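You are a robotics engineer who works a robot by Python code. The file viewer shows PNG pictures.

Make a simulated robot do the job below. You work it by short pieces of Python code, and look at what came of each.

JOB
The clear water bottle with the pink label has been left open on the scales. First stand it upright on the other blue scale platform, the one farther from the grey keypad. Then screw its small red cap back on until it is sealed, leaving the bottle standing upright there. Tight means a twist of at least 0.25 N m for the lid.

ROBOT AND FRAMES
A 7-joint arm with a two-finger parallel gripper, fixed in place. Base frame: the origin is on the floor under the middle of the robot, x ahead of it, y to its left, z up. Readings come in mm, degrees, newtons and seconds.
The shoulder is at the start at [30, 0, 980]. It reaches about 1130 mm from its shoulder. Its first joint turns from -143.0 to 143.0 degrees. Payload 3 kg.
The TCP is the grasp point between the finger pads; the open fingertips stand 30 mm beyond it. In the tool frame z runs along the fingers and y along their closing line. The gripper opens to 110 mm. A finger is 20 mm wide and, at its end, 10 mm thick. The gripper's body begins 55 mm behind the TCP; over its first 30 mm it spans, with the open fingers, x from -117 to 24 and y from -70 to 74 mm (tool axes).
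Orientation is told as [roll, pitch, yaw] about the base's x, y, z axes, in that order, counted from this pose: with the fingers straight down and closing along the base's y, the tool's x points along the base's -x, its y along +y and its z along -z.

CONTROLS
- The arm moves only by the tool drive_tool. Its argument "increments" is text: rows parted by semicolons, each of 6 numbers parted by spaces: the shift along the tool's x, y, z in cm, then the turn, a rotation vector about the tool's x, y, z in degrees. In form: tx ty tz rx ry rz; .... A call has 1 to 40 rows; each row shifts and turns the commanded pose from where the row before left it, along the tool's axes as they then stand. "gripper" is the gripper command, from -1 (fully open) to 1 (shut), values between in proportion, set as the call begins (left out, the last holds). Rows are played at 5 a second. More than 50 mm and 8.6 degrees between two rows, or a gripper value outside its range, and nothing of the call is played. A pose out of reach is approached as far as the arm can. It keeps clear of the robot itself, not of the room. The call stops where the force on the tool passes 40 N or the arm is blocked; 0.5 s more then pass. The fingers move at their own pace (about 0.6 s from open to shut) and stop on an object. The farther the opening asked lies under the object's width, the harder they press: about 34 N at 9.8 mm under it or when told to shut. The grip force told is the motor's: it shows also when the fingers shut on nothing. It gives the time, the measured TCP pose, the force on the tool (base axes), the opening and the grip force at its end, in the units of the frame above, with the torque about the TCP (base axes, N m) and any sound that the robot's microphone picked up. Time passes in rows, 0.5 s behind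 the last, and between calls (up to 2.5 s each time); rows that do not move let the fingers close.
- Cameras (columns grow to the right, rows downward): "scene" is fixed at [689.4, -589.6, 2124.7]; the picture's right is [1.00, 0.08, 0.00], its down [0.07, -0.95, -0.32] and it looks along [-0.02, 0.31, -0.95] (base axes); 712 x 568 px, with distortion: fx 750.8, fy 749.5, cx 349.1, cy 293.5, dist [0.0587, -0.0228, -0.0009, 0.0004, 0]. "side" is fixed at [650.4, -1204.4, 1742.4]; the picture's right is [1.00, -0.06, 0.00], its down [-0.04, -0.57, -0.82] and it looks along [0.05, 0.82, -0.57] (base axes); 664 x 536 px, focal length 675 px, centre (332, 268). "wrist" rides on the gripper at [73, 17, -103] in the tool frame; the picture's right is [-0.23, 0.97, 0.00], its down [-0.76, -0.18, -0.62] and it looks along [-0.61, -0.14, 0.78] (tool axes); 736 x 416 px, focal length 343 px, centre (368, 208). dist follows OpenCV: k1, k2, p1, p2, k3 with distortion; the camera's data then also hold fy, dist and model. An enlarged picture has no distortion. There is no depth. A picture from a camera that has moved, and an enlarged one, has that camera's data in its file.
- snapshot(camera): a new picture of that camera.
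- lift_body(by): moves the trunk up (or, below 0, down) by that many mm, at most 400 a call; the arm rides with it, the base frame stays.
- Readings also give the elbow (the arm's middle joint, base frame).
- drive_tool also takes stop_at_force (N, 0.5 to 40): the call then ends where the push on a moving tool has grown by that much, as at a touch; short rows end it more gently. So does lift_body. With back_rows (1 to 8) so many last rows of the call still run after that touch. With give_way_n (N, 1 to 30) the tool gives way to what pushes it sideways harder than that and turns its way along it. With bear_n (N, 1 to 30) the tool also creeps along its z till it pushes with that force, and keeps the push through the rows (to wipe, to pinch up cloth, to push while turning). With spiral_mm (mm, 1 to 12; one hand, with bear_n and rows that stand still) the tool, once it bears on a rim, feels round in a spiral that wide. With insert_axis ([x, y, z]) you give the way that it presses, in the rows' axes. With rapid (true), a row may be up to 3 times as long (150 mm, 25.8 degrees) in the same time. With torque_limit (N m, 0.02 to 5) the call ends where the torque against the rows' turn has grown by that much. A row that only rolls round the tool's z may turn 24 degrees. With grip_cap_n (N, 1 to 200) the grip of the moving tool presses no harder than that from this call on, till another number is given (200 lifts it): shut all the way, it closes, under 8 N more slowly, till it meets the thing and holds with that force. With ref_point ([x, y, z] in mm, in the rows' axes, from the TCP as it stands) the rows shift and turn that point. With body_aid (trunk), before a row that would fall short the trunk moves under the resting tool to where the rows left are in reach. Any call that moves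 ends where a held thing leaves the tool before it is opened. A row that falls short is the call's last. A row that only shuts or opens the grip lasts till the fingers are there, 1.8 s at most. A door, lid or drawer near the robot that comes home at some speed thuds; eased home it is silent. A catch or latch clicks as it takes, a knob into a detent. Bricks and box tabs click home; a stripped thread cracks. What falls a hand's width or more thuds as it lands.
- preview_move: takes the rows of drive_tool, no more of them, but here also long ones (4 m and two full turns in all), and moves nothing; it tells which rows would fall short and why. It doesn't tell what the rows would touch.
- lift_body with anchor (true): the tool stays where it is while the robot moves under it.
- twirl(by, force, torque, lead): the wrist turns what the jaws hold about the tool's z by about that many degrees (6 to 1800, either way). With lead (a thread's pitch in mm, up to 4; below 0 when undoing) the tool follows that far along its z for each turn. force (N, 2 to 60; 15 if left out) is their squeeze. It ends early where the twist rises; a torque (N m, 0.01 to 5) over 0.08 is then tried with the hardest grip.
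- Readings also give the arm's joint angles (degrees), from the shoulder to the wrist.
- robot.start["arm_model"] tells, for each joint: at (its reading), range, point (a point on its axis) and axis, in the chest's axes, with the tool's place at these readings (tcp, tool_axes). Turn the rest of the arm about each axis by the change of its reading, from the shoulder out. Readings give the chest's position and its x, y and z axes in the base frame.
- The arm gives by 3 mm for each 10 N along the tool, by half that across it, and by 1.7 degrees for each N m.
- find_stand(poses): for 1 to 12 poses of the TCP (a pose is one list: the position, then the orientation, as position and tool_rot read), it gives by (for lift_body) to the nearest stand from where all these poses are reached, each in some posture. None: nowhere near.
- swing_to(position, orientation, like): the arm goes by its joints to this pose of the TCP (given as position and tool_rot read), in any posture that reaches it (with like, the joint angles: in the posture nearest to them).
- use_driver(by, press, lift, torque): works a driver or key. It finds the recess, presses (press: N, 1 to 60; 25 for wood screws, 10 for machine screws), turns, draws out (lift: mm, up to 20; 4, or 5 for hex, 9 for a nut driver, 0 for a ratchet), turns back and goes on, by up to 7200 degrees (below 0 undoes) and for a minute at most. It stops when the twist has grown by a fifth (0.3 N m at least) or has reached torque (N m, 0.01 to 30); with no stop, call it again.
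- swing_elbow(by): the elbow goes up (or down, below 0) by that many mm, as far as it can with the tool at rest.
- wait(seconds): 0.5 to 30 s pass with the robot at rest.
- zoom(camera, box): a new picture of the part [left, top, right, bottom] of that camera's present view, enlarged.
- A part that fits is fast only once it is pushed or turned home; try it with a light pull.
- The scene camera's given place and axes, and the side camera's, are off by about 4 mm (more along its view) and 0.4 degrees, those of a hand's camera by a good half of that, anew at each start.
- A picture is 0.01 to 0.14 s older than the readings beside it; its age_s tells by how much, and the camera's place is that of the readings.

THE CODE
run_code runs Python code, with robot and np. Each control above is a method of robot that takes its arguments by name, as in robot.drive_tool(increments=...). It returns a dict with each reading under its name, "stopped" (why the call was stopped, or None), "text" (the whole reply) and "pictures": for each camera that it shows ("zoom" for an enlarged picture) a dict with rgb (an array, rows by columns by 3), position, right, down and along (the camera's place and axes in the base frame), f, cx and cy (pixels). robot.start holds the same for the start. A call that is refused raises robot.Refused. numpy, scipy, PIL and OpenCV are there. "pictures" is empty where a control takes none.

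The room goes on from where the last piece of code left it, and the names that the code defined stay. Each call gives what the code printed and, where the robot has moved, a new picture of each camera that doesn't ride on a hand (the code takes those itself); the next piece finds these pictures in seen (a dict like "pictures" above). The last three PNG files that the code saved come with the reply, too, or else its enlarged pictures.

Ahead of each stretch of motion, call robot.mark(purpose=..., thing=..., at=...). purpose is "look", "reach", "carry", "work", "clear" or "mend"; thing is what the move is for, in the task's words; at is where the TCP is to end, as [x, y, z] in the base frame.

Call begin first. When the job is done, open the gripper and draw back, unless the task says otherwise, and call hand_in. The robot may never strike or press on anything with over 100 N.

Request:
begin()

```text
The code runs in /workdir/runs/start0.
t: 0.0
position: [351.8, -208.5, 1394.9]
tool_rot: [0.0, 0.0, 0.0]
contact_force: [0.2, 1.0, 0.1]
ft_torque: [0.01, -0.05, 0.01]
width: 109.9
grip_force: 0.0
joint angles: [41.1, 1.8, -3.5, 14.0, 8.0, 39.4, -36.6]
elbow: [160.7, -68.1, 1596.9]
trunk travel left (down, up): [-358.0, 132.0]
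chest position: [0.1, 0.3, 1064.4]
chest axes: [[1.0, 0.0004, -0.0003], [-0.0004, 1.0, 0.0], [0.0003, 0.0, 1.0]]
at 0 s; pictures: scene, side
```

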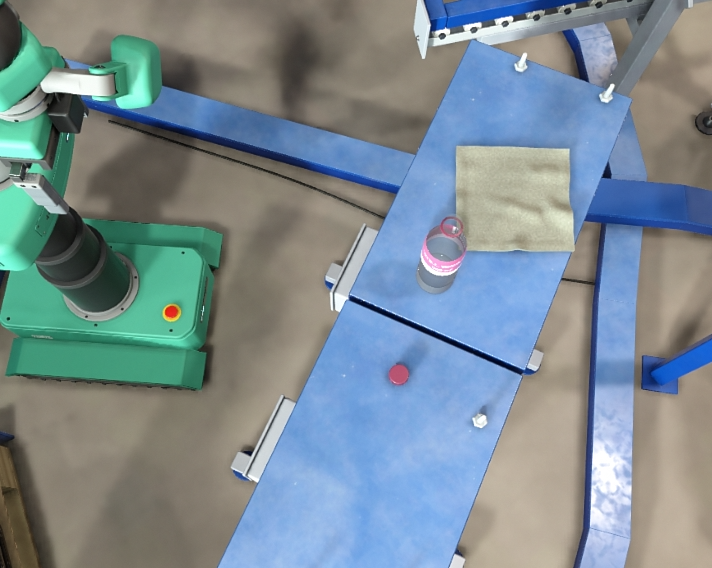

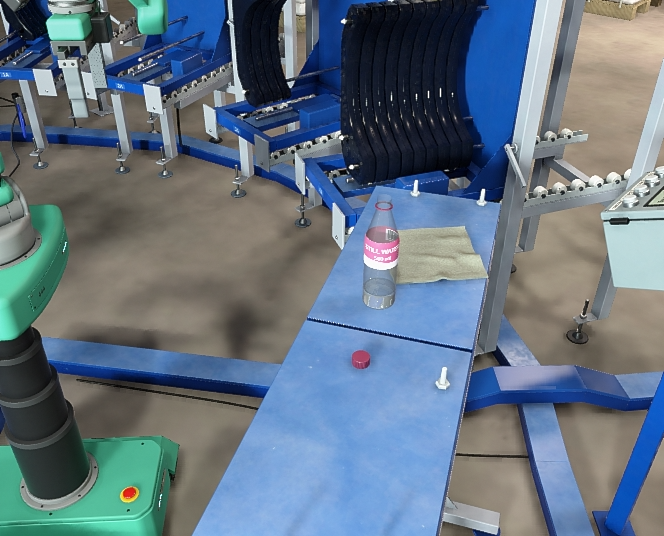

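```python
import pprint
s=robot.start
for k,v in s.items():
    if k!='pictures': print(k, v)
for k,p in s['pictures'].items():
    print(k,{a:b for a,b in p.items() if a!='rgb'})
from PIL import Image
def save(p,name): Image.fromarray(np.asarray(p['rgb']).astype(np.uint8)).save(name)
z1=robot.zoom(camera='scene',box=[380,200,500,310]); 
print(z1['text']); print(z1.keys(), z1['pictures'].keys())
save(z1['pictures']['zoom'],'z1.png')
z2=robot.zoom(camera='side',box=[320,185,450,320]); save(z2['pictures']['zoom'],'z2.png')
w=robot.snapshot(camera='wrist'); save(w['pictures']['wrist'],'w.png')
```

```text
stopped None
text t: 0.0
position: [351.8, -208.5, 1394.9]
tool_rot: [0.0, 0.0, 0.0]
contact_force: [0.2, 1.0, 0.1]
ft_torque: [0.01, -0.05, 0.01]
width: 109.9
grip_force: 0.0
joint angles: [41.1, 1.8, -3.5, 14.0, 8.0, 39.4, -36.6]
elbow: [160.7, -68.1, 1596.9]
trunk travel left (down, up): [-358.0, 132.0]
chest position: [0.1, 0.3, 1064.4]
chest axes: [[1.0, 0.0004, -0.0003], [-0.0004, 1.0, 0.0], [0.0003, 0.0, 1.0]]
t 0.0
position [351.8, -208.5, 1394.9]
tool_rot [0.0, 0.0, 0.0]
contact_force [0.2, 1.0, 0.1]
ft_torque [0.01, -0.05, 0.01]
width 109.9
grip_force 0.0
joint angles [41.1, 1.8, -3.5, 14.0, 8.0, 39.4, -36.6]
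elbow [160.7, -68.1, 1596.9]
trunk travel left (down, up) [-358.0, 132.0]
chest position [0.1, 0.3, 1064.4]
chest axes [[1.0, 0.0004, -0.0003], [-0.0004, 1.0, 0.0], [0.0003, 0.0, 1.0]]
arm_model {'at': [41.06, 1.85, -3.53, 14.01, 7.97, 39.38, -36.6], 'range': [[-141.0, 141.0], [-24.0, 37.0], [-36.0, 36.0], [-17.0, 37.0], [-164.0, 164.0], [-39.0, 39.0], [-172.0, 172.0]], 'point': [[29.7, 0.0, -83.5], [34.9, -4.5, 145.3], [48.2, -10.3, 288.4], [162.3, -67.6, 534.4], [213.3, -105.4, 568.4], [351.3, -207.9, 528.6], [351.4, -207.9, 468.6]], 'axis': [[0.0003, 0.0, -1.0], [1.9706, 2.262, 0.0006], [1.501, -1.3076, -0.1924], [2.5719, 3.0243, -0.4889], [0.7079, -0.5257, 0.4717], [1.7886, 2.4085, 0.0003], [0.0002, 0.0, -1.0]], 'slides': [False, False, False, False, False, False, False], 'tcp': [351.4, -207.9, 333.6], 'tool_axes': [[-1.0, -0.0001, -0.0002], [-0.0001, 1.0, 0.0], [0.0002, 0.0, -1.0]]}
scene {'position': array([ 689.4, -589.6, 2124.7]), 'right': array([0.997, 0.078, 0.   ]), 'down': array([ 0.074 , -0.946 , -0.3156]), 'along': array([-0.0246,  0.3146, -0.9489]), 'f': 750.8, 'cx': 349.1, 'cy': 293.5, 'fy': 749.5, 'dist': array([ 0.0587, -0.0228, -0.0009,  0.0004,  0.    ]), 'model': 'radial', 'age_s': 0.048}
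wrist {'position': array([ 279.5, -190.5, 1497.8]), 'right': array([ 2.274e-01,  9.738e-01, -2.000e-04]), 'down': array([ 0.7606, -0.1775,  0.6244]), 'along': array([ 0.608 , -0.1422, -0.7811]), 'f': 343.4, 'cx': 368.0, 'cy': 208.0, 'age_s': 0.028}
side {'position': array([  650.4, -1204.4,  1742.4]), 'right': array([ 0.998, -0.063,  0.   ]), 'down': array([-0.0362, -0.5733, -0.8185]), 'along': array([ 0.0516,  0.8169, -0.5745]), 'f': 675.3, 'cx': 332.0, 'cy': 268.0, 'age_s': 0.035}
5.18 times; it has an f, cx and cy of its own
dict_keys(['stopped', 'text', '5.18 times; it has an f, cx and cy of its own', 'pictures']) dict_keys(['zoom'])
at 0 s; pictures: z1.png, z2.png, w.png
```

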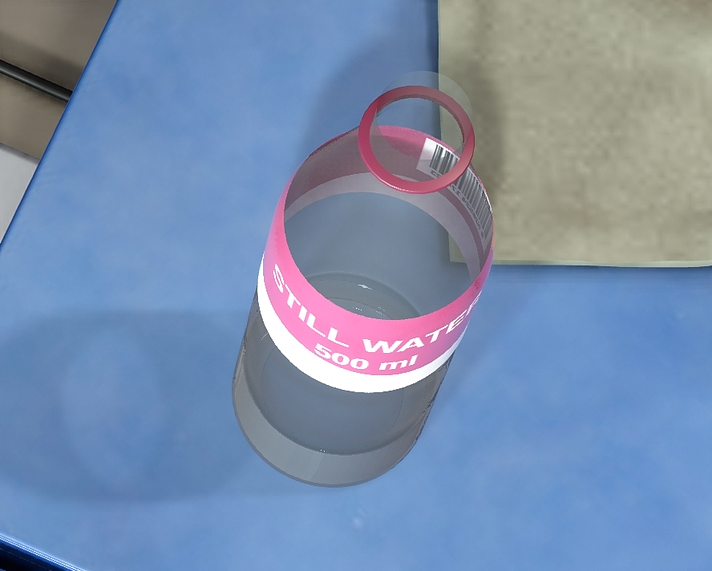

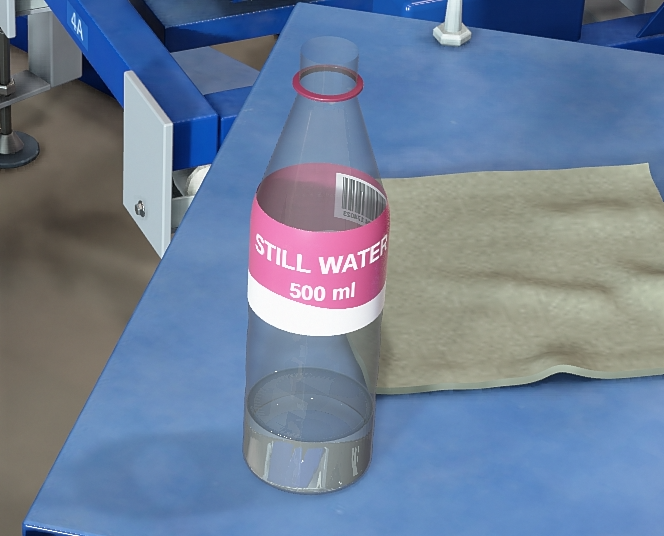

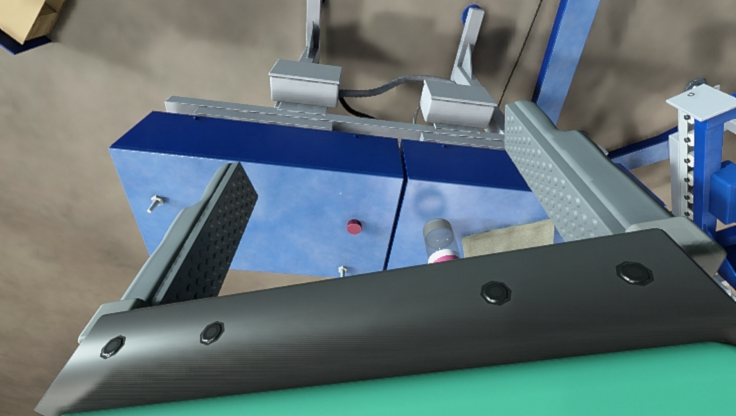

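```python
Z={}
def zoom(name,cam,box):
    z=robot.zoom(camera=cam,box=box)['pictures']['zoom']; Z[name]=z; save(z,name+'.png'); return z
Z['z1']=z1['pictures']['zoom']; Z['z2']=z2['pictures']['zoom']
zoom('c1','scene',[350,335,450,415]); zoom('c2','side',[315,320,415,400]); zoom('k','side',[464,130,664,330])
for k in Z: print(k,{a:b for a,b in Z[k].items() if a!='rgb'}, Z[k]['rgb'].shape)
```

```text
z1 {'position': array([ 689.4, -589.6, 2124.7]), 'right': array([0.997, 0.078, 0.   ]), 'down': array([ 0.074 , -0.946 , -0.3156]), 'along': array([-0.0246,  0.3146, -0.9489]), 'f': 3892.8, 'cx': -114.3, 'cy': 485.0, 'age_s': 0.048} (571, 712, 3)
z2 {'position': array([  650.4, -1204.4,  1742.4]), 'right': array([ 0.998, -0.063,  0.   ]), 'down': array([-0.0362, -0.5733, -0.8185]), 'along': array([ 0.0516,  0.8169, -0.5745]), 'f': 2681.2, 'cx': 121.6, 'cy': 329.5, 'age_s': 0.035} (536, 664, 3)
c1 {'position': array([ 689.4, -589.6, 2124.7]), 'right': array([0.997, 0.078, 0.   ]), 'down': array([ 0.074 , -0.946 , -0.3156]), 'along': array([-0.0246,  0.3146, -0.9489]), 'f': 5352.9, 'cx': -6.5, 'cy': -296.1, 'age_s': 0.048} (571, 712, 3)
c2 {'position': array([  650.4, -1204.4,  1742.4]), 'right': array([ 0.998, -0.063,  0.   ]), 'down': array([-0.0362, -0.5733, -0.8185]), 'along': array([ 0.0516,  0.8169, -0.5745]), 'f': 4483.9, 'cx': 112.9, 'cy': -342.9, 'age_s': 0.035} (536, 664, 3)
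k {'position': array([  650.4, -1204.4,  1742.4]), 'right': array([ 0.998, -0.063,  0.   ]), 'down': array([-0.0362, -0.5733, -0.8185]), 'along': array([ 0.0516,  0.8169, -0.5745]), 'f': 1809.8, 'cx': -225.8, 'cy': 369.8, 'age_s': 0.035} (536, 664, 3)
at 0 s; pictures: c1.png, c2.png, k.png
```

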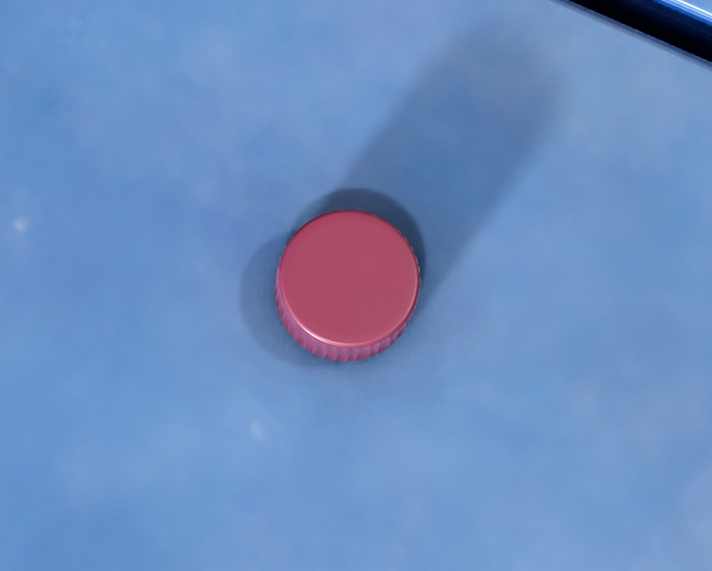

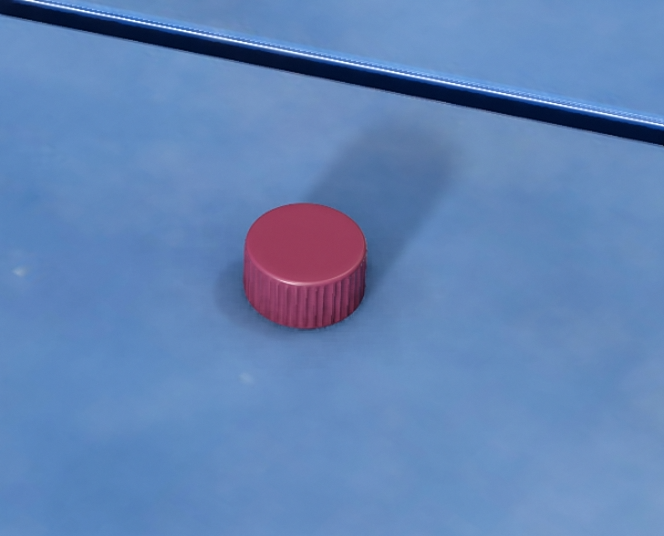

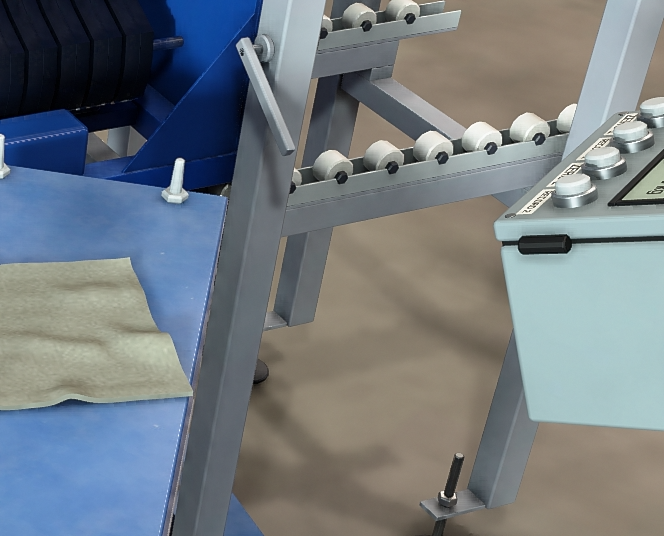

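```python
import cv2
def ray(p,u,v):
    if 'dist' in p and p.get('dist') is not None:
        K=np.array([[p['f'],0,p['cx']],[0,p.get('fy',p['f']),p['cy']],[0,0,1]])
        x,y=cv2.undistortPoints(np.array([[[u,v]]],float),K,np.array(p['dist']))[0,0]
    else:
        x=(u-p['cx'])/p['f']; y=(v-p['cy'])/p['f']
    d=np.array(p['along'])+x*np.array(p['right'])+y*np.array(p['down'])
    return np.array(p['position'],float), d/np.linalg.norm(d)
def tri(*obs):
    A=np.zeros((3,3));b=np.zeros(3);rs=[]
    for p,u,v in obs:
        o,d=ray(p,u,v);M=np.eye(3)-np.outer(d,d);A+=M;b+=M@o;rs.append((o,M))
    X=np.linalg.solve(A,b)
    return X.round(1),[round(float(np.linalg.norm(M@(X-o))),2) for o,M in rs]
def onz(p,u,v,z):
    o,d=ray(p,u,v); return o+d*(z-o[2])/d[2]
def proj(p,X):
    X=np.atleast_2d(X)-p['position']; c=np.stack([X@p['right'],X@p['down'],X@p['along']],1)
    if 'dist' in p:
        K=np.array([[p['f'],0,p['cx']],[0,p.get('fy',p['f']),p['cy']],[0,0,1]])
        return cv2.projectPoints(c,np.zeros(3),np.zeros(3),K,np.array(p['dist']))[0][:,0]
    return np.stack([p['cx']+p['f']*c[:,0]/c[:,2],p['cy']+p['f']*c[:,1]/c[:,2]],1)
print('cap top',tri((Z['c1'],349,278),(Z['c2'],305.5,243)))
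print('speck',tri((Z['c1'],21,225),(Z['c2'],19,271)))
print('speck',tri((Z['c1'],257,430),(Z['c2'],246,378)))
print('ring',tri((Z['z1'],416.5,139),(Z['z2'],328,83)))
print('mouth',tri((Z['z1'],421,118),(Z['z2'],329,53)))
print('base',tri((Z['z1'],327,405),(Z['z2'],308,450)))
S=s['pictures']
print('corner far left',tri((S['scene'],472,40),(S['side'],377,186)))
print('corner L',tri((S['scene'],350,295),(S['side'],307,318)))
print('corner R',tri((S['scene'],524,372),(S['side'],473,351)))
print('bolt',tri((S['scene'],480,421),(S['side'],443,384)))
print('keypad corner?',onz(S['side'],600,213,900))
```

```text
cap top (array([ 753.3, -325. ,  932. ]), [3.8, 3.8])
speck (array([ 677.8, -315.1,  917.3]), [3.54, 3.54])
speck (array([ 735.1, -358.2,  916.1]), [3.6, 3.6])
ring (array([ 806.7, -149.3, 1133.3]), [4.46, 4.46])
mouth (array([ 806.1, -150.1, 1149.3]), [4.69, 4.69])
base (array([ 804.8, -154.1,  926.5]), [4.91, 4.91])
corner far left (array([857.6, 336.1, 913. ]), [6.66, 6.66])
corner L (array([ 662.9, -191. ,  914.1]), [3.14, 3.14])
corner R (array([ 959.8, -301.1,  910.8]), [5.19, 5.19])
bolt (array([ 887.5, -388.4,  918.4]), [4.14, 4.14])
keypad corner? [1397.88051488  186.6535662   900.        ]
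at 0 s; pictures: none, as the robot has not moved
```

```python
zoom('g1','side',[20,0,180,130]); zoom('g2','scene',[0,20,200,280]); zoom('w1','wrist',[320,170,500,290])
print({a:b for a,b in Z['w1'].items() if a!='rgb'})
```

```text
{'position': array([ 279.5, -190.5, 1497.8]), 'right': array([ 2.274e-01,  9.738e-01, -2.000e-04]), 'down': array([ 0.7606, -0.1775,  0.6244]), 'along': array([ 0.608 , -0.1422, -0.7811]), 'f': 1190.6, 'cx': 222.4, 'cy': 131.7, 'age_s': 0.028}
at 0 s; pictures: g1.png, g2.png, w1.png
```

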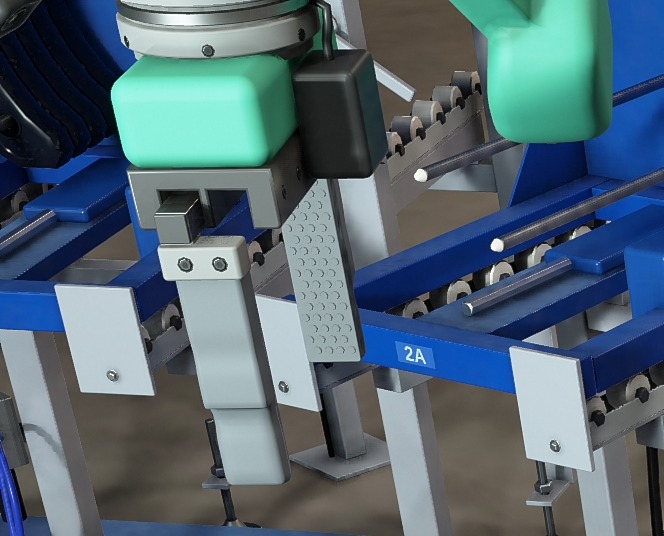

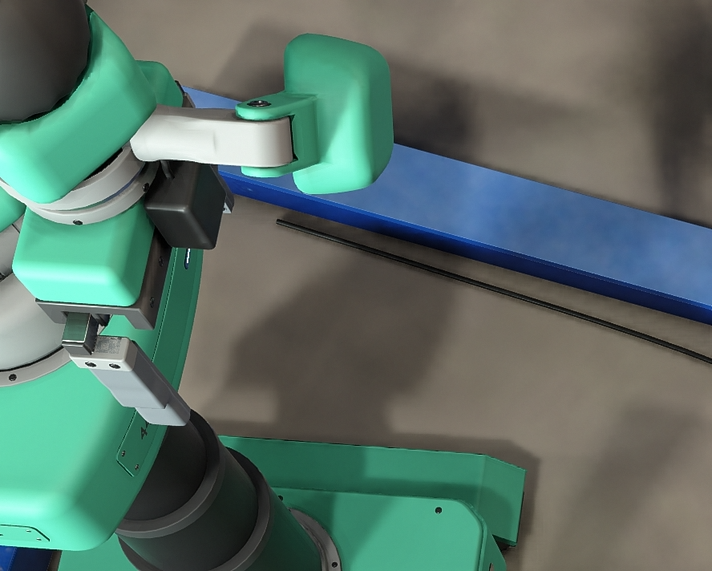

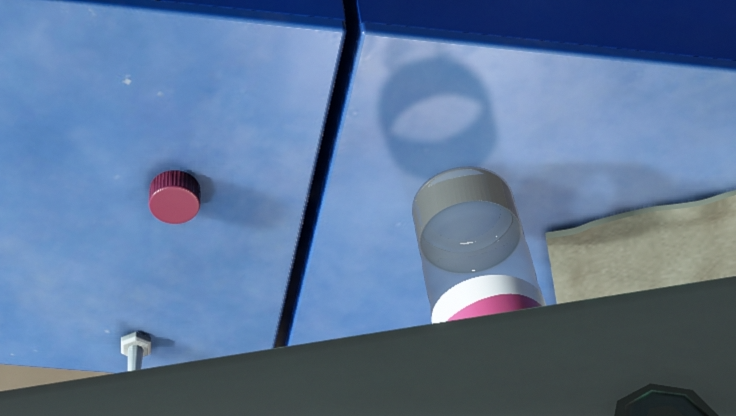

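```python
from PIL import ImageDraw
from scipy.spatial.transform import Rotation as Rot
R0=np.diag([-1.,1,-1])
def Rtool(rot): return Rot.from_euler('xyz',rot,degrees=True).as_matrix()@R0
def fingers(pos,rot,w):
    R=Rtool(rot); P=[]
    for sg in (-1,1):
        for y in (w/2,w/2+10):
            for x in (-10,10):
                P.append(np.array(pos)+R@np.array([x,sg*y,30]))
    return np.array(P)
def overlay(p,pts,name,scale=1):
    im=Image.fromarray(np.asarray(p['rgb']).astype(np.uint8)); im=im.resize((im.width*scale,im.height*scale),Image.LANCZOS); d=ImageDraw.Draw(im)
    for u,v in proj(p,pts):
        u=(u+.5)*scale-.5;v=(v+.5)*scale-.5
        d.ellipse([u-1.5,v-1.5,u+1.5,v+1.5],fill=(255,255,0))
    im.save(name)
F=fingers(s['position'],s['tool_rot'],109.9)
overlay(Z['g1'],F,'o1.png');overlay(Z['g2'],F,'o2.png');overlay(w['pictures']['wrist'],F,'o3.png',2)
print(proj(Z['g1'],F),proj(Z['g2'],F))
print('cap',tri((Z['c1'],349,278),(Z['w1'],175,204)),tri((Z['c2'],305.5,243),(Z['w1'],175,204)))
print('speck',tri((Z['c1'],21,225),(Z['w1'],127,80)),tri((Z['c2'],19,271),(Z['w1'],127,80)))
print('block',tri((Z['g1'],600,135),(Z['g2'],375,185)))
```

```text
[[292.35964456 473.88363887]
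 [233.98294809 475.29092452]
 [285.72655989 485.11177658]
 [226.84673994 486.54307151]
 [358.52402439 361.88404812]
 [305.15887952 363.06297024]
 [363.99261357 352.62710729]
 [311.0411074  353.78805964]] [[203.08960331 414.32417885]
 [163.63159705 411.47893509]
 [199.24050963 432.59026142]
 [159.63504474 429.72337911]
 [243.54906234 222.32162449]
 [205.64214211 219.69887618]
 [247.07080668 205.608996  ]
 [209.29899265 203.00518627]]
cap (array([ 748.4, -330.1,  957.5]), [0.24, 0.24]) (array([ 757.9, -334.4,  942.9]), [2.72, 2.72])
speck (array([ 669. , -329. ,  942.3]), [9.96, 9.96]) (array([ 675.7, -337.4,  932.7]), [6.19, 6.19])
block (array([ 464.3, -183. , 1457.4]), [5.5, 5.5])
at 0 s; pictures: o1.png, o2.png, o3.png
```

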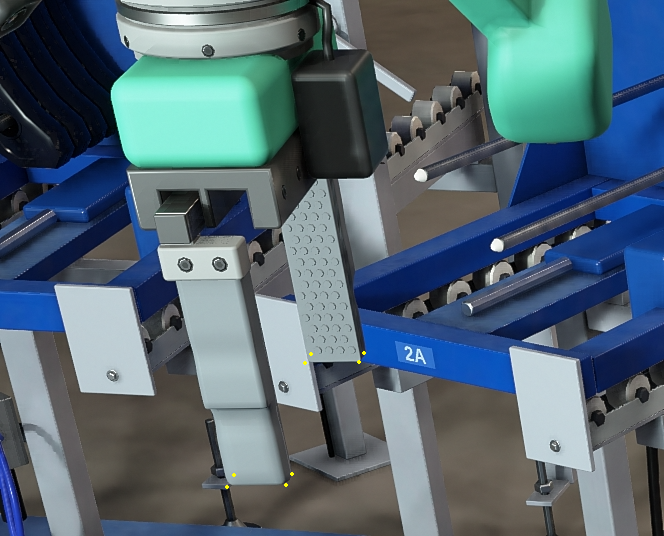

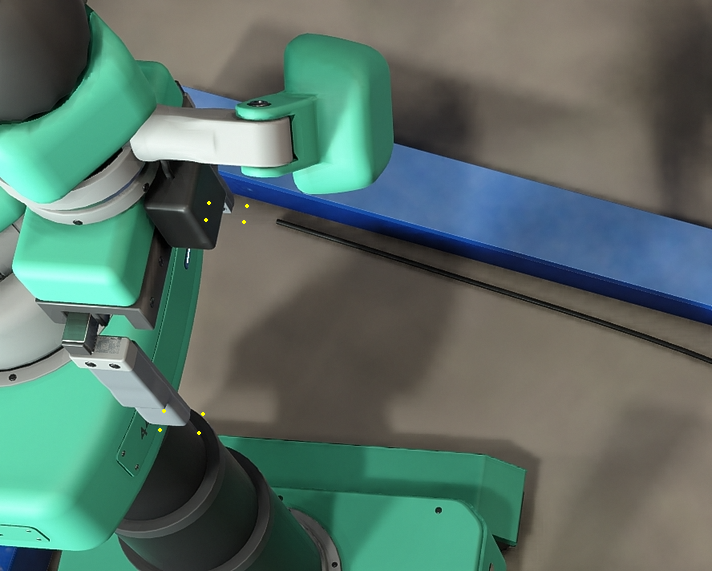

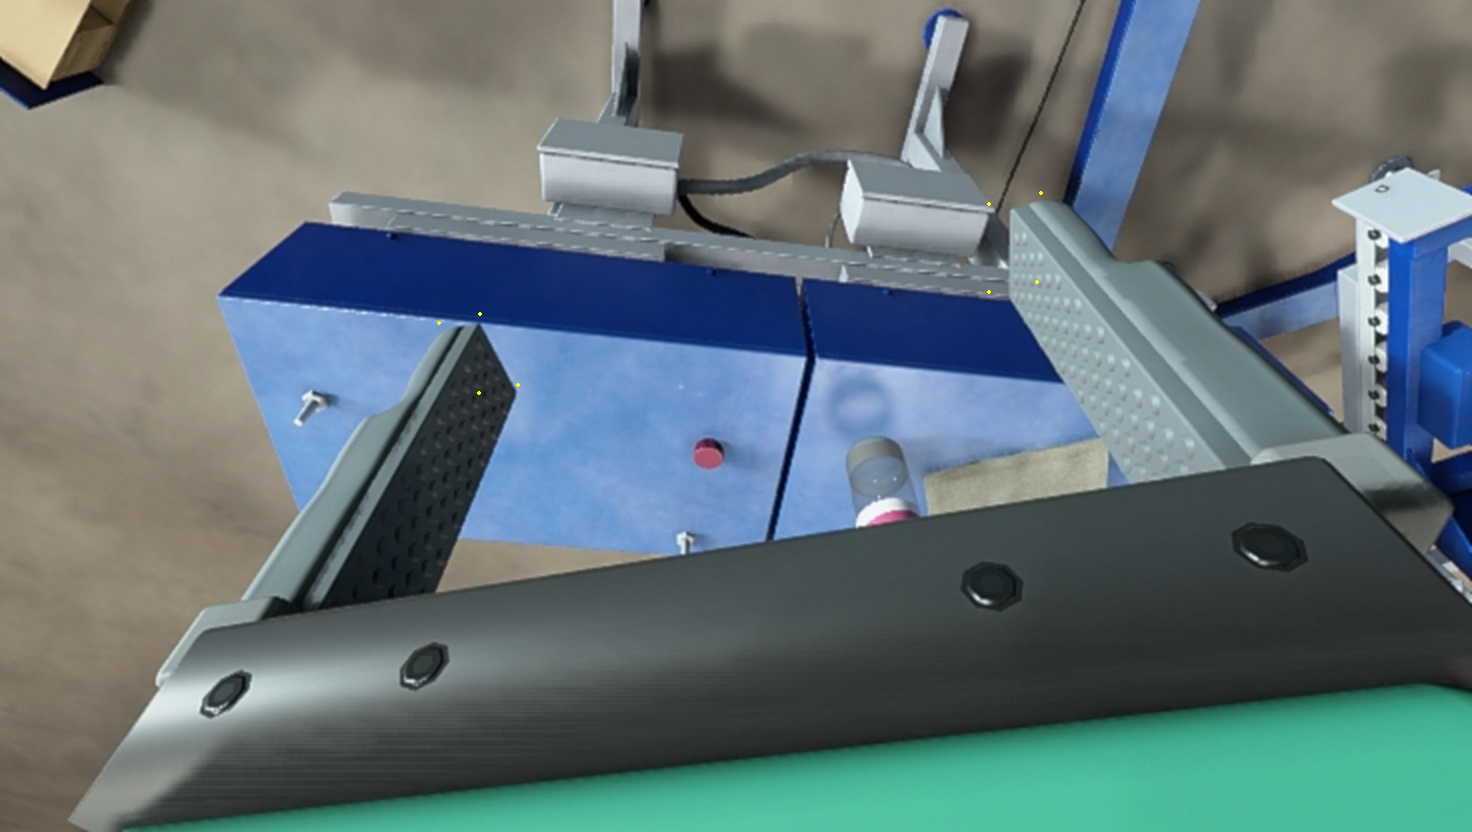

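```python
zoom('a1','scene',[310,255,410,335]); zoom('a2','side',[270,285,370,365]); zoom('a3','wrist',[350,130,480,205])
```

```text
at 0 s; pictures: a1.png, a2.png, a3.png
```

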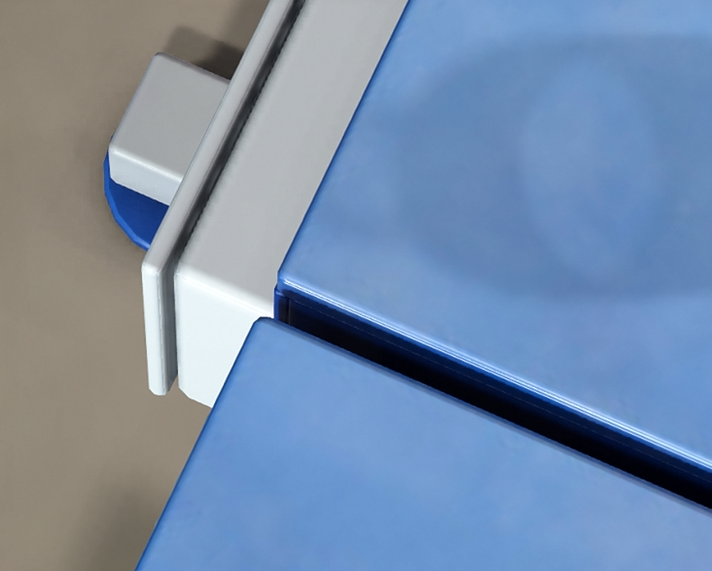

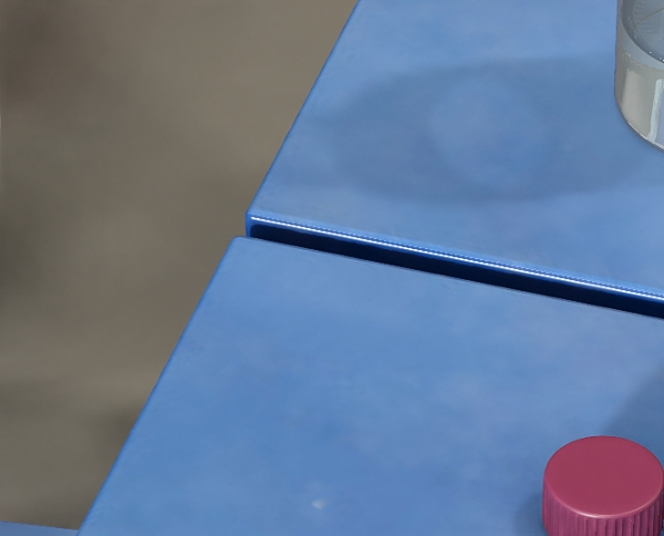

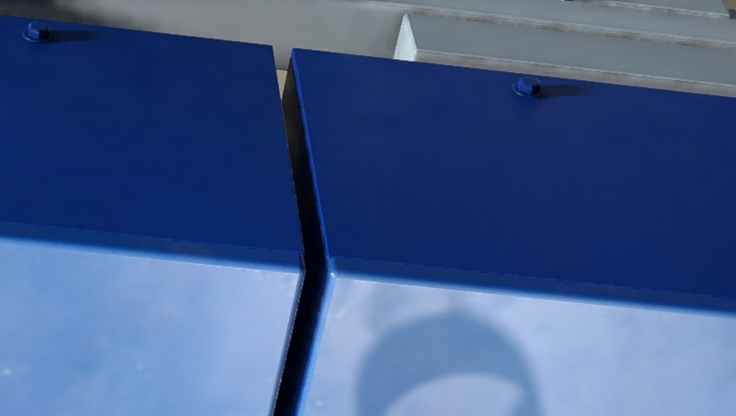

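```python
zoom('b1','scene',[450,350,560,440]); zoom('b2','side',[400,325,500,405]); zoom('b3','wrist',[310,220,420,285])
```

```text
at 0 s; pictures: b1.png, b2.png, b3.png
```

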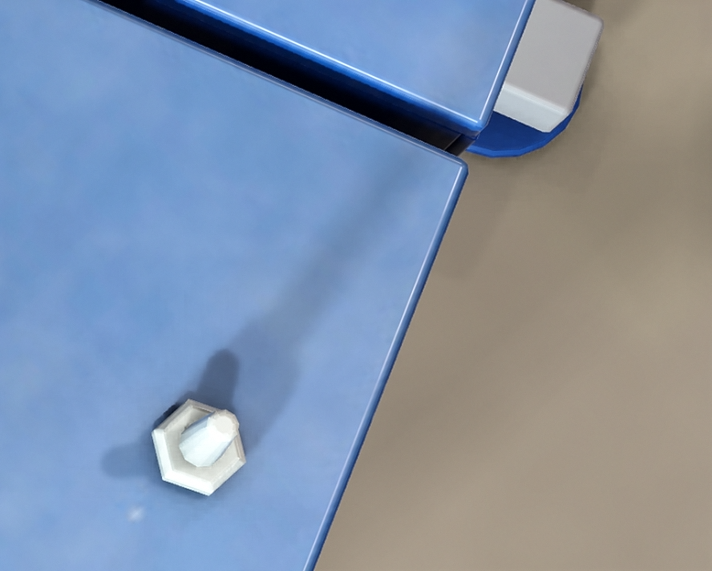

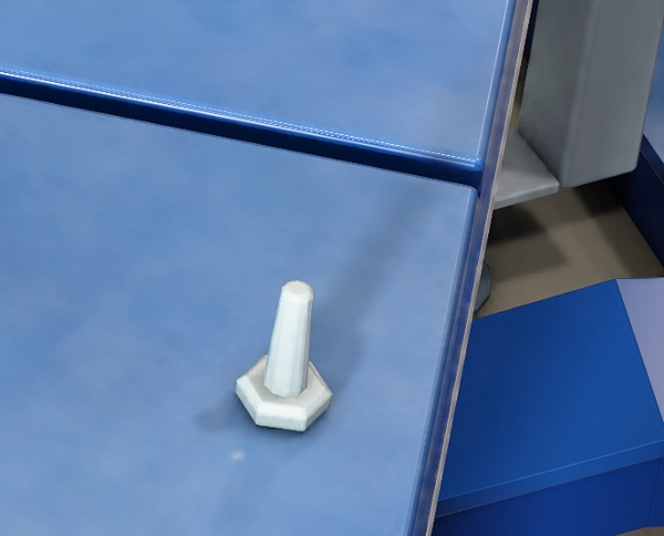

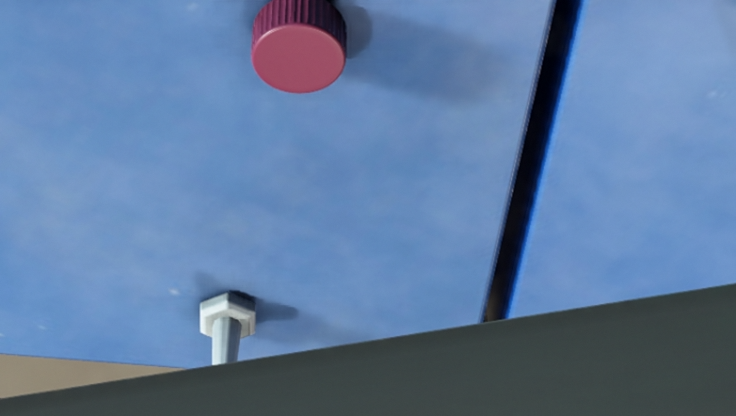

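```python
zoom('d1','scene',[440,20,650,190]); zoom('d2','side',[360,160,510,290]); zoom('d3','wrist',[440,170,580,260])
```

```text
at 0 s; pictures: d1.png, d2.png, d3.png
```

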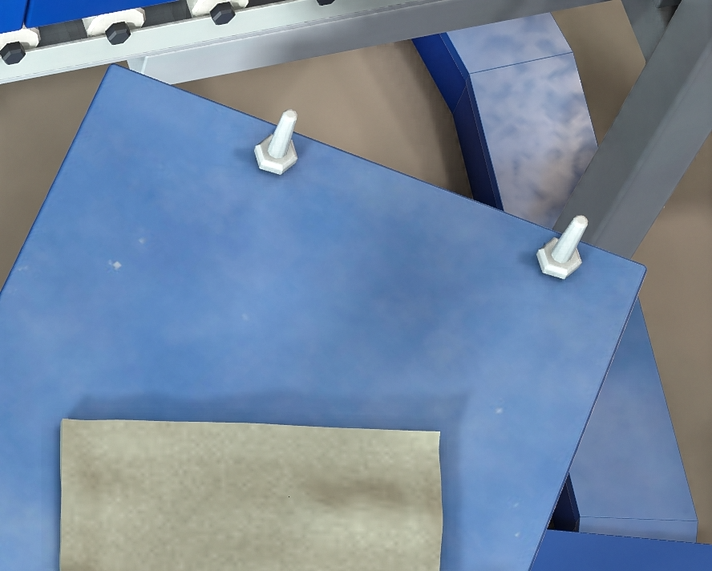

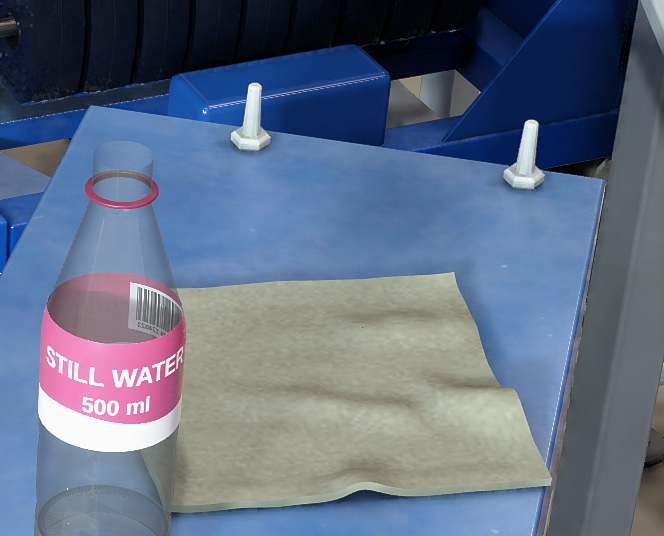

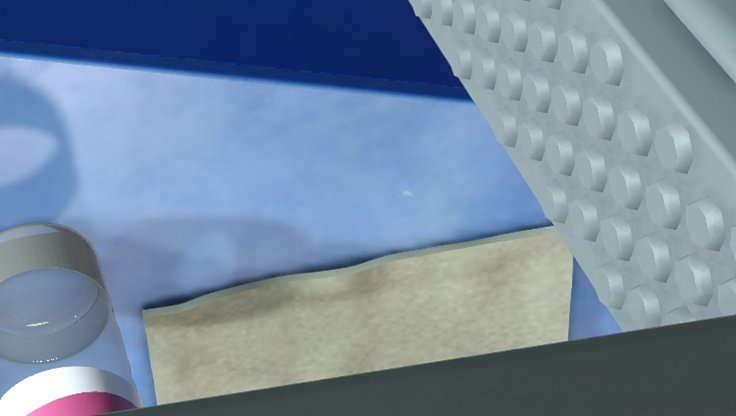

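```python
from scipy.optimize import least_squares
for k in ['z1','c1','a1','b1','d1','g2']: Z[k]['cam']='scene'
for k in ['z2','c2','a2','b2','d2','g1']: Z[k]['cam']='side'
for k in ['w1','a3','b3','d3']: Z[k]['cam']='wrist'; Z[k]['R']=Rtool(s['tool_rot'])
Z['w0']=dict(w['pictures']['wrist']); Z['w0']['cam']='wrist'; Z['w0']['R']=Rtool(s['tool_rot'])
OBS={'cap':[('c1',349,278),('c2',305.5,243),('b3',298.5,59)],
's1':[('c1',21,225),('c2',19,271),('a3',7,372)],
's2':[('c1',257,430),('c2',246,378),('b3',192,7)],
's3':[('b1',135,514),('b2',236,456),('b3',174,292)],
'cl1':[('a1',258,319),('a2',235,238),('a3',302,268)],
'cl2':[('a1',282,278),('a2',250,213),('a3',332,272)],
'bolt':[('b1',225,422),('b2',297,289)],
'cr':[('b1',463,165),('b2',474,190)],
'bolt2':[('d1',290,115),('d2',255,86)],
'bolt3':[('d1',581,221),('d2',531,123)],
'cfl':[('d1',112,65),('d2',91,106)],
'clo':[('d1',440,431),('d2',454,272)],
's4':[('d1',499,411),('d2',504,266)],
'ring':[('z1',416.5,139),('z2',328,83)],
}
KNOWN=[('g1',359,361,F[4]),('g1',307,362,F[5]),('g1',284,484,F[2]),('g1',226,485,F[3]),('g2',186,425,F[2]),('g2',232,211,F[4])]
def corr(p,C):
    c=C[p['cam']]; q=dict(p)
    dt=c[:3]; dR=Rot.from_rotvec(np.radians(c[3:6])).as_matrix()
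    if p['cam']=='wrist':
        R=p['R']; dt=R@dt; dR=R@dR@R.T
    q['position']=np.array(p['position'])+dt
    for k in ('right','down','along'): q[k]=dR@np.array(p[k])
    return q
def BA(OBS,KNOWN,verbose=True):
    names=list(OBS); X0=[tri(*[(Z[k],u,v) for k,u,v in OBS[n]])[0] for n in names]
    def unpack(x): return {'scene':x[:6],'side':x[6:12],'wrist':x[12:18]},x[18:].reshape(-1,3)
    def res(x):
        C,X=unpack(x); r=[]; Q={}
        def g(k):
            if k not in Q: Q[k]=corr(Z[k],C)
            return Q[k]
        for n,P in zip(names,X):
            for k,u,v in OBS[n]:
                d=np.linalg.norm(P-Z[k]['position']); r+=list((proj(g(k),P)[0]-[u,v])*d/Z[k]['f']/0.6)
        for k,u,v,P in KNOWN:
            d=np.linalg.norm(P-Z[k]['position']); r+=list((proj(g(k),P)[0]-[u,v])*d/Z[k]['f']/1.5)
        for c,(a,b) in {'scene':(4,.4),'side':(4,.4),'wrist':(2.3,.25)}.items():
            r+=list(C[c][:3]/a)+list(C[c][3:]/b)
        return np.array(r)
    sol=least_squares(res,np.concatenate([np.zeros(18),np.ravel(X0)]))
    C,X=unpack(sol.x); cov=np.linalg.inv(sol.jac.T@sol.jac); sd=np.sqrt(np.diag(cov))[18:].reshape(-1,3)
    if verbose:
        print('cost',sol.cost,len(sol.fun),len(sol.x))
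        for c in C: print(c,C[c].round(2))
        for n,P,e in zip(names,X,sd): print(n,P.round(1),e.round(1))
    return C,dict(zip(names,X))
C,PT=BA(OBS,KNOWN)
```

```text
cost 4.725902651270995 98 60
scene [ 1.21 -1.68  1.23 -0.23 -0.31 -0.19]
side [ 1.02  2.5  -0.03  0.03 -0.27  0.21]
wrist [-0.52 -0.64  1.39 -0.07  0.17  0.07]
cap [ 757.4 -333.8  943.8] [1.9 2.3 3.1]
s1 [ 682.8 -323.8  928.3] [1.8 2.2 3.1]
s2 [ 739.4 -366.9  928.4] [2.  2.3 3.2]
s3 [ 874.7 -413.8  928.6] [2.3 2.5 3.5]
cl1 [ 663.6 -209.7  926.1] [1.7 2.4 3.1]
cl2 [ 668.2 -199.3  926.2] [1.7 2.4 3.1]
bolt [ 890.  -395.3  966.9] [2.2 2.5 3.4]
cr [ 957.  -318.1  926.7] [2.4 2.8 3.9]
bolt2 [949.8 264.3 966.8] [2.6 5.6 5.2]
bolt3 [1103.5  210.3  966.9] [3.2 5.5 5.4]
cfl [859.4 319.1 926.6] [2.4 6.1 5.5]
clo [1036.    96.3  937. ] [2.8 4.6 5. ]
s4 [1070.1  116.1  927.8] [3.  4.8 5.2]
ring [ 809.2 -158.7 1141.9] [1.6 2.3 2.7]
at 0 s; pictures: none, as the robot has not moved
```

```python
def circ(c,r,n=40):
    t=np.linspace(0,2*np.pi,n,endpoint=False); return np.stack([c[0]+r*np.cos(t),c[1]+r*np.sin(t),np.full(n,c[2])],1)
zoom('n1','scene',[432,205,472,250])['cam']='scene'; zoom('n2','side',[365,185,405,225])['cam']='side'
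def contrast(p,name,box=None,scale=1):
    a=np.asarray(p['rgb']).astype(float)
    if box: a=a[box[1]:box[3],box[0]:box[2]]
    lo,hi=np.percentile(a,2),np.percentile(a,98)
    im=Image.fromarray(np.clip((a-lo)/(hi-lo)*255,0,255).astype(np.uint8)); im.resize((im.width*scale,im.height*scale),Image.LANCZOS).save(name)
b=PT['ring']
pts=np.vstack([circ(b,17.3,24),circ(b+[0,0,16],14,24),circ([b[0],b[1],928],32.5)])
overlay(corr(Z['n1'],C),pts,'o1.png');overlay(corr(Z['n2'],C),pts,'o2.png')
overlay(corr(Z['c2'],C),np.vstack([circ(PT['cap'],15.5),circ(PT['cap']-[0,0,15.5],15.5)]),'o3.png')
print(Z['n1']['f'],Z['n2']['f'])
```

```text
9530.0 9048.9
at 0 s; pictures: o1.png, o2.png, o3.png
```

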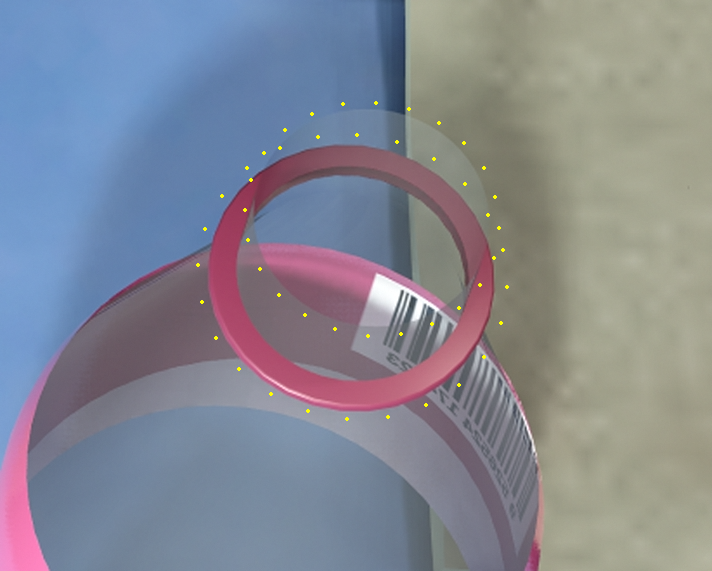

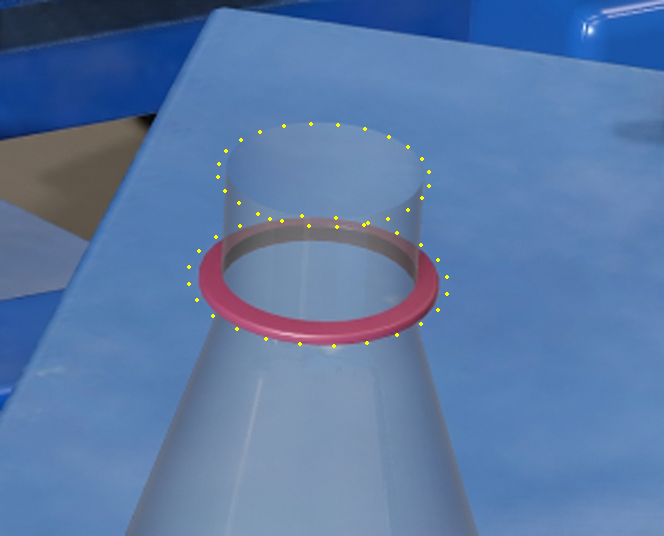

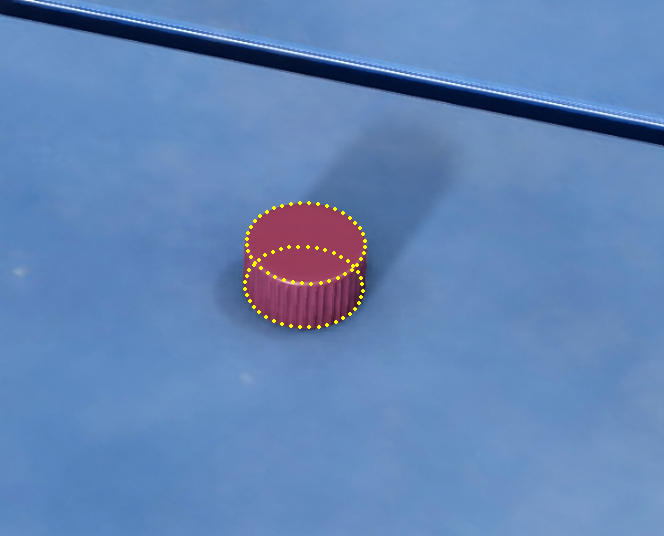

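```python
from scipy.interpolate import CubicSpline, PchipInterpolator
from scipy.spatial.transform import Slerp
def rows_from(poses):
    out=[]
    for (p0,Ra),(p1,Rb) in zip(poses[:-1],poses[1:]):
        t=Ra.T@(np.array(p1)-p0)/10; r=np.degrees(Rot.from_matrix(Ra.T@Rb).as_rotvec())
        out.append(' '.join(f'{x:.4f}' for x in list(t)+list(r)))
    return '; '.join(out)
def bez(ctrl,t):
    P=np.array(ctrl,float)
    while len(P)>1: P=P[:-1]*(1-t)+P[1:]*t
    return P[0]
def ease(n,a=0.25):
    t=(np.arange(n)+.5)/n; v=np.minimum(1,np.minimum(t,1-t)/a); v=np.sin(v*np.pi/2); return np.r_[0,np.cumsum(v)/v.sum()]
def path(ctrl,rot0,rot1,n,a=0.25):
    T=np.linspace(0,1,400); P=np.array([bez(ctrl,t) for t in T]); L=np.r_[0,np.cumsum(np.linalg.norm(np.diff(P,axis=0),axis=1))]
    e=ease(n,a); pts=[np.array([np.interp(x*L[-1],L,P[:,i]) for i in range(3)]) for x in e]
    sl=Slerp([0,1],Rot.from_matrix([Rtool(rot0),Rtool(rot1)]))
    poses=[(p,sl(min(1,x)).as_matrix()) for p,x in zip(pts,e)]
    print('len %.0f, max step %.1f mm, %.1f deg'%(L[-1],np.diff(e).max()*L[-1],np.diff(e).max()*np.degrees(Rot.from_matrix(Rtool(rot0).T@Rtool(rot1)).magnitude())))
    return poses
def grip(wd): return 1-2*wd/110
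YAW=105
cur=s
def P(x,y,z,yaw): return (np.array([x,y,z],float),Rtool([0,0,yaw]))
seq=[(np.array(cur['position']),Rtool(cur['tool_rot'])),P(809,-159,1230,YAW),P(809,-159,1175,YAW),P(715,-510,1200,YAW),P(715,-510,1175,YAW),P(757,-334,1230,YAW),P(757,-334,960,YAW),P(715,-510,1230,YAW),P(715,-510,1175,YAW),P(715,-510,1175,YAW-100),P(715,-510,1175,YAW-200),P(715,-510,1175,YAW-300)]
r=robot.preview_move(increments=rows_from(seq)); print(r['text']); print(r.keys())
r=robot.preview_move(increments=rows_from(seq[:2])); print(r['text'])
```

```text
would fall short: row 1, 2, 3, 4, 5, 6, 7, 8, 9, 10, 11 (row 1: joint 6 at its end (1 is at the shoulder); short by 260.0 mm and 55.0 degrees; no clear posture reaches the last pose from here; with body_aid the robot looks for a place from which the rows are in reach)
dict_keys(['stopped', 'text', 'would fall short', 'pictures'])
would fall short: row 1 (row 1: joint 6 at its end (1 is at the shoulder); short by 260.0 mm and 55.0 degrees; no clear posture reaches the last pose from here; it does with the tool turned by [8.0, -29.0, 0.0] degrees about the base axes; with body_aid the robot looks for a place from which the rows are in reach)
at 0 s; pictures: scene, side
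```

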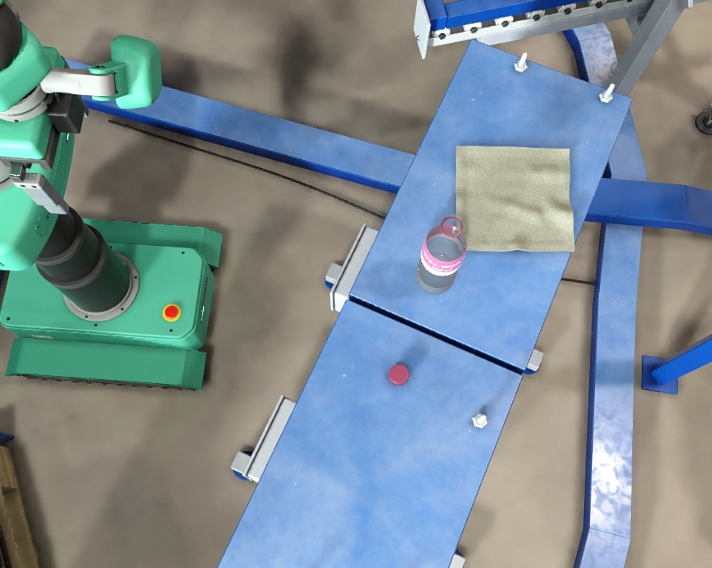

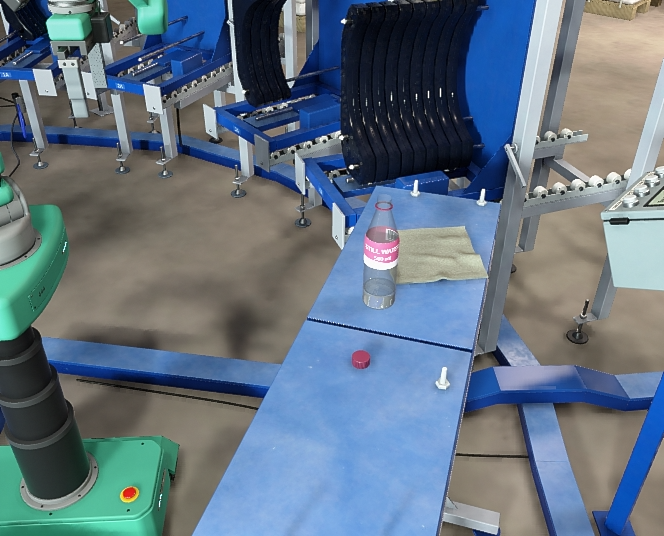

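```python
AM=s['arm_model']; q0=np.array(AM['at']); lim=np.array(AM['range']); AX=np.array(AM['axis']); PTS=np.array(AM['point'])
def fk(q,chest=(0.1,0.3,1064.4),full=False):
    R=np.eye(3);t=np.zeros(3);J=[]
    for i in range(7):
        J.append(R@PTS[i]+t+chest)
        Ri=Rot.from_rotvec(AX[i]*np.radians(q[i]-q0[i])).as_matrix()
        t=t+R@(PTS[i]-Ri@PTS[i]); R=R@Ri
    p=R@np.array(AM['tcp'])+t+chest; Rt=R@np.array(AM['tool_axes']).T
    return (p,Rt,np.array(J)) if full else (p,Rt)
print(fk(q0), np.linalg.norm(AX,axis=1))
from scipy.optimize import minimize
for tilt in (0,10,20,30,45):
  for z in (960,1175):
    best=None
    d=np.array([np.sin(np.radians(tilt)),0,-np.cos(np.radians(tilt))])
    for tr in (0,):
        x0=np.array([0,20,0,5,0,30,0,0.])
        f=lambda x: -fk(x[:7],(0,0,1064.4+x[7]))[0][0]/100
        con=lambda x: np.r_[(fk(x[:7],(0,0,1064.4+x[7]))[0][1:]-[0,z])/100,(fk(x[:7])[1][:,2]-d)[:2]]
        o=minimize(f,x0,constraints={'type':'eq','fun':con},bounds=[tuple(l) for l in lim]+[(-358,132)],method='SLSQP',options={'maxiter':500,'ftol':1e-9})
        print(tilt,z,round(-o.fun*100-30),o.x.round(1),o.success)
for pos in ([809,-159,1175],[757,-334,960],[700,-270,1175],[680,-250,1175],[660,-240,1175]):
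    print(pos,robot.find_stand(poses=[pos+[0,0,0]])['text'])
```

```text
(array([ 351.5, -207.6, 1398. ]), array([[-1.e+00, -1.e-04,  2.e-04],
       [-1.e-04,  1.e+00,  0.e+00],
       [-2.e-04,  0.e+00, -1.e+00]])) [1.00000004 2.99998479 1.99995913 4.00001041 0.99999189 2.99999372
 1.00000002]
0 960 656 [  1.6  25.4  -0.8  -3.3   0.4  39.   -0.  -44.2] True
0 1175 655 [  1.6  23.6  -0.8  -1.9   0.6  39.    0.  132. ] True
10 960 691 [  1.6  25.4  -0.8  -3.9   0.4  36.5  -0.  -57.7] True
10 1175 690 [  1.6  24.6  -0.8  -3.9   0.5  37.3   0.  132. ] True
20 960 723 [  1.6  25.4  -0.8  -3.9   0.4  33.2   0.  -66.5] True
20 1175 723 [  1.6  24.9  -0.8  -3.9   0.4  33.7  -0.  132. ] True
30 960 754 [  1.6  25.4  -0.8  -3.9   0.4  29.9   0.  -80.8] True
30 1175 754 [  1.6  25.3  -0.8  -3.9   0.4  29.9  -0.  132. ] True
45 960 795 [   1.6   25.4   -0.8   -3.9    0.3   24.9    0.  -111.8] True
45 1175 795 [  1.6  25.4  -0.8  -3.9   0.3  24.9   0.  103.2] True
[809, -159, 1175] by: None
[757, -334, 960] by: None
[700, -270, 1175] by: 100.0
[680, -250, 1175] by: 100.0
[660, -240, 1175] by: 100.0
at 0 s; pictures: scene, side
```

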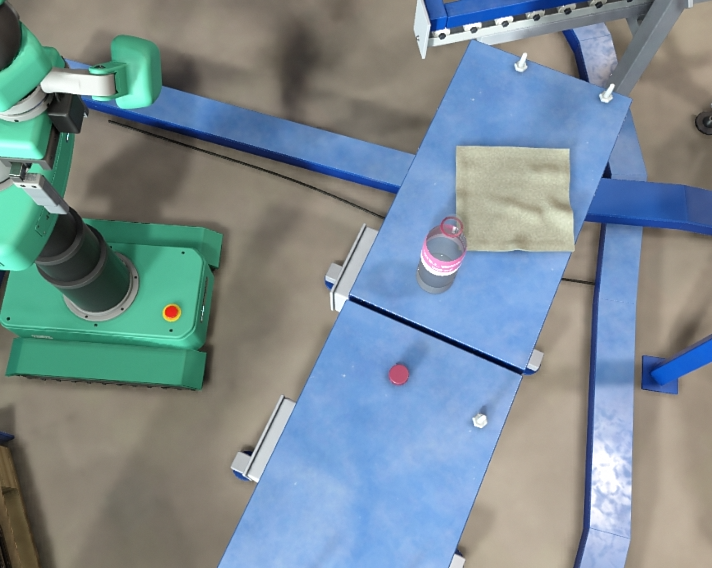

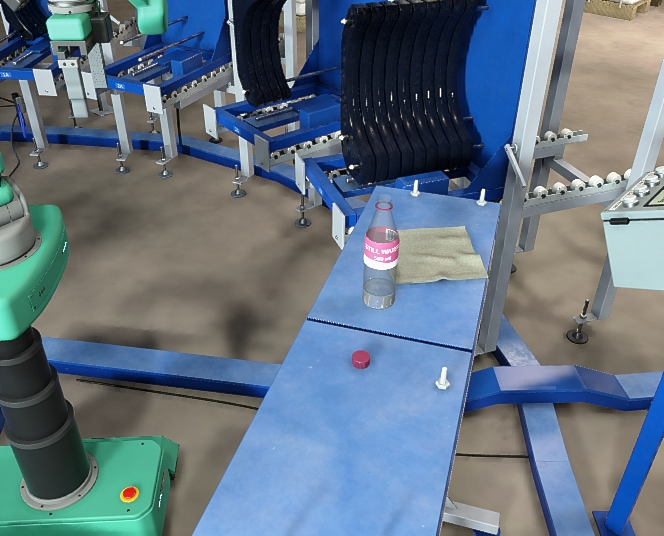

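```python
def eul(R): return list(Rot.from_matrix(R@R0).as_euler('xyz',degrees=True))
def Rt(az,tilt,spin=0):
    # fingers lean outward (away from robot) by tilt, along azimuth az; spin about tool z (ccw from above)
    return Rot.from_euler('z',az,degrees=True).as_matrix()@Rot.from_euler('y',-tilt,degrees=True).as_matrix()@Rot.from_euler('z',spin,degrees=True).as_matrix()@R0
def stand(poses):
    r=robot.find_stand(poses=[[float(x) for x in list(p)+eul(R)] for p,R in poses]); return r.get('by')
az=-24.6
for z in (960,1175,1230):
  for tilt in (0,10,20,30):
    lo,hi=600,950; by=None
    while hi-lo>3:
        m=(lo+hi)/2; b_=stand([([30+m*np.cos(np.radians(az)),m*np.sin(np.radians(az)),z],Rt(az,tilt))])
        if b_ is None or b_=='None': hi=m
        else: lo=m; by=b_
    print(z,tilt,round(lo),by)
```

```text
960 0 772 100.0
960 10 813 100.0
960 20 854 100.0
960 30 890 100.0
1175 0 742 100.0
1175 10 789 100.0
1175 20 832 100.0
1175 30 873 100.0
1230 0 723 100.0
1230 10 770 100.0
1230 20 816 100.0
1230 30 860 100.0
at 0 s; pictures: scene, side
```

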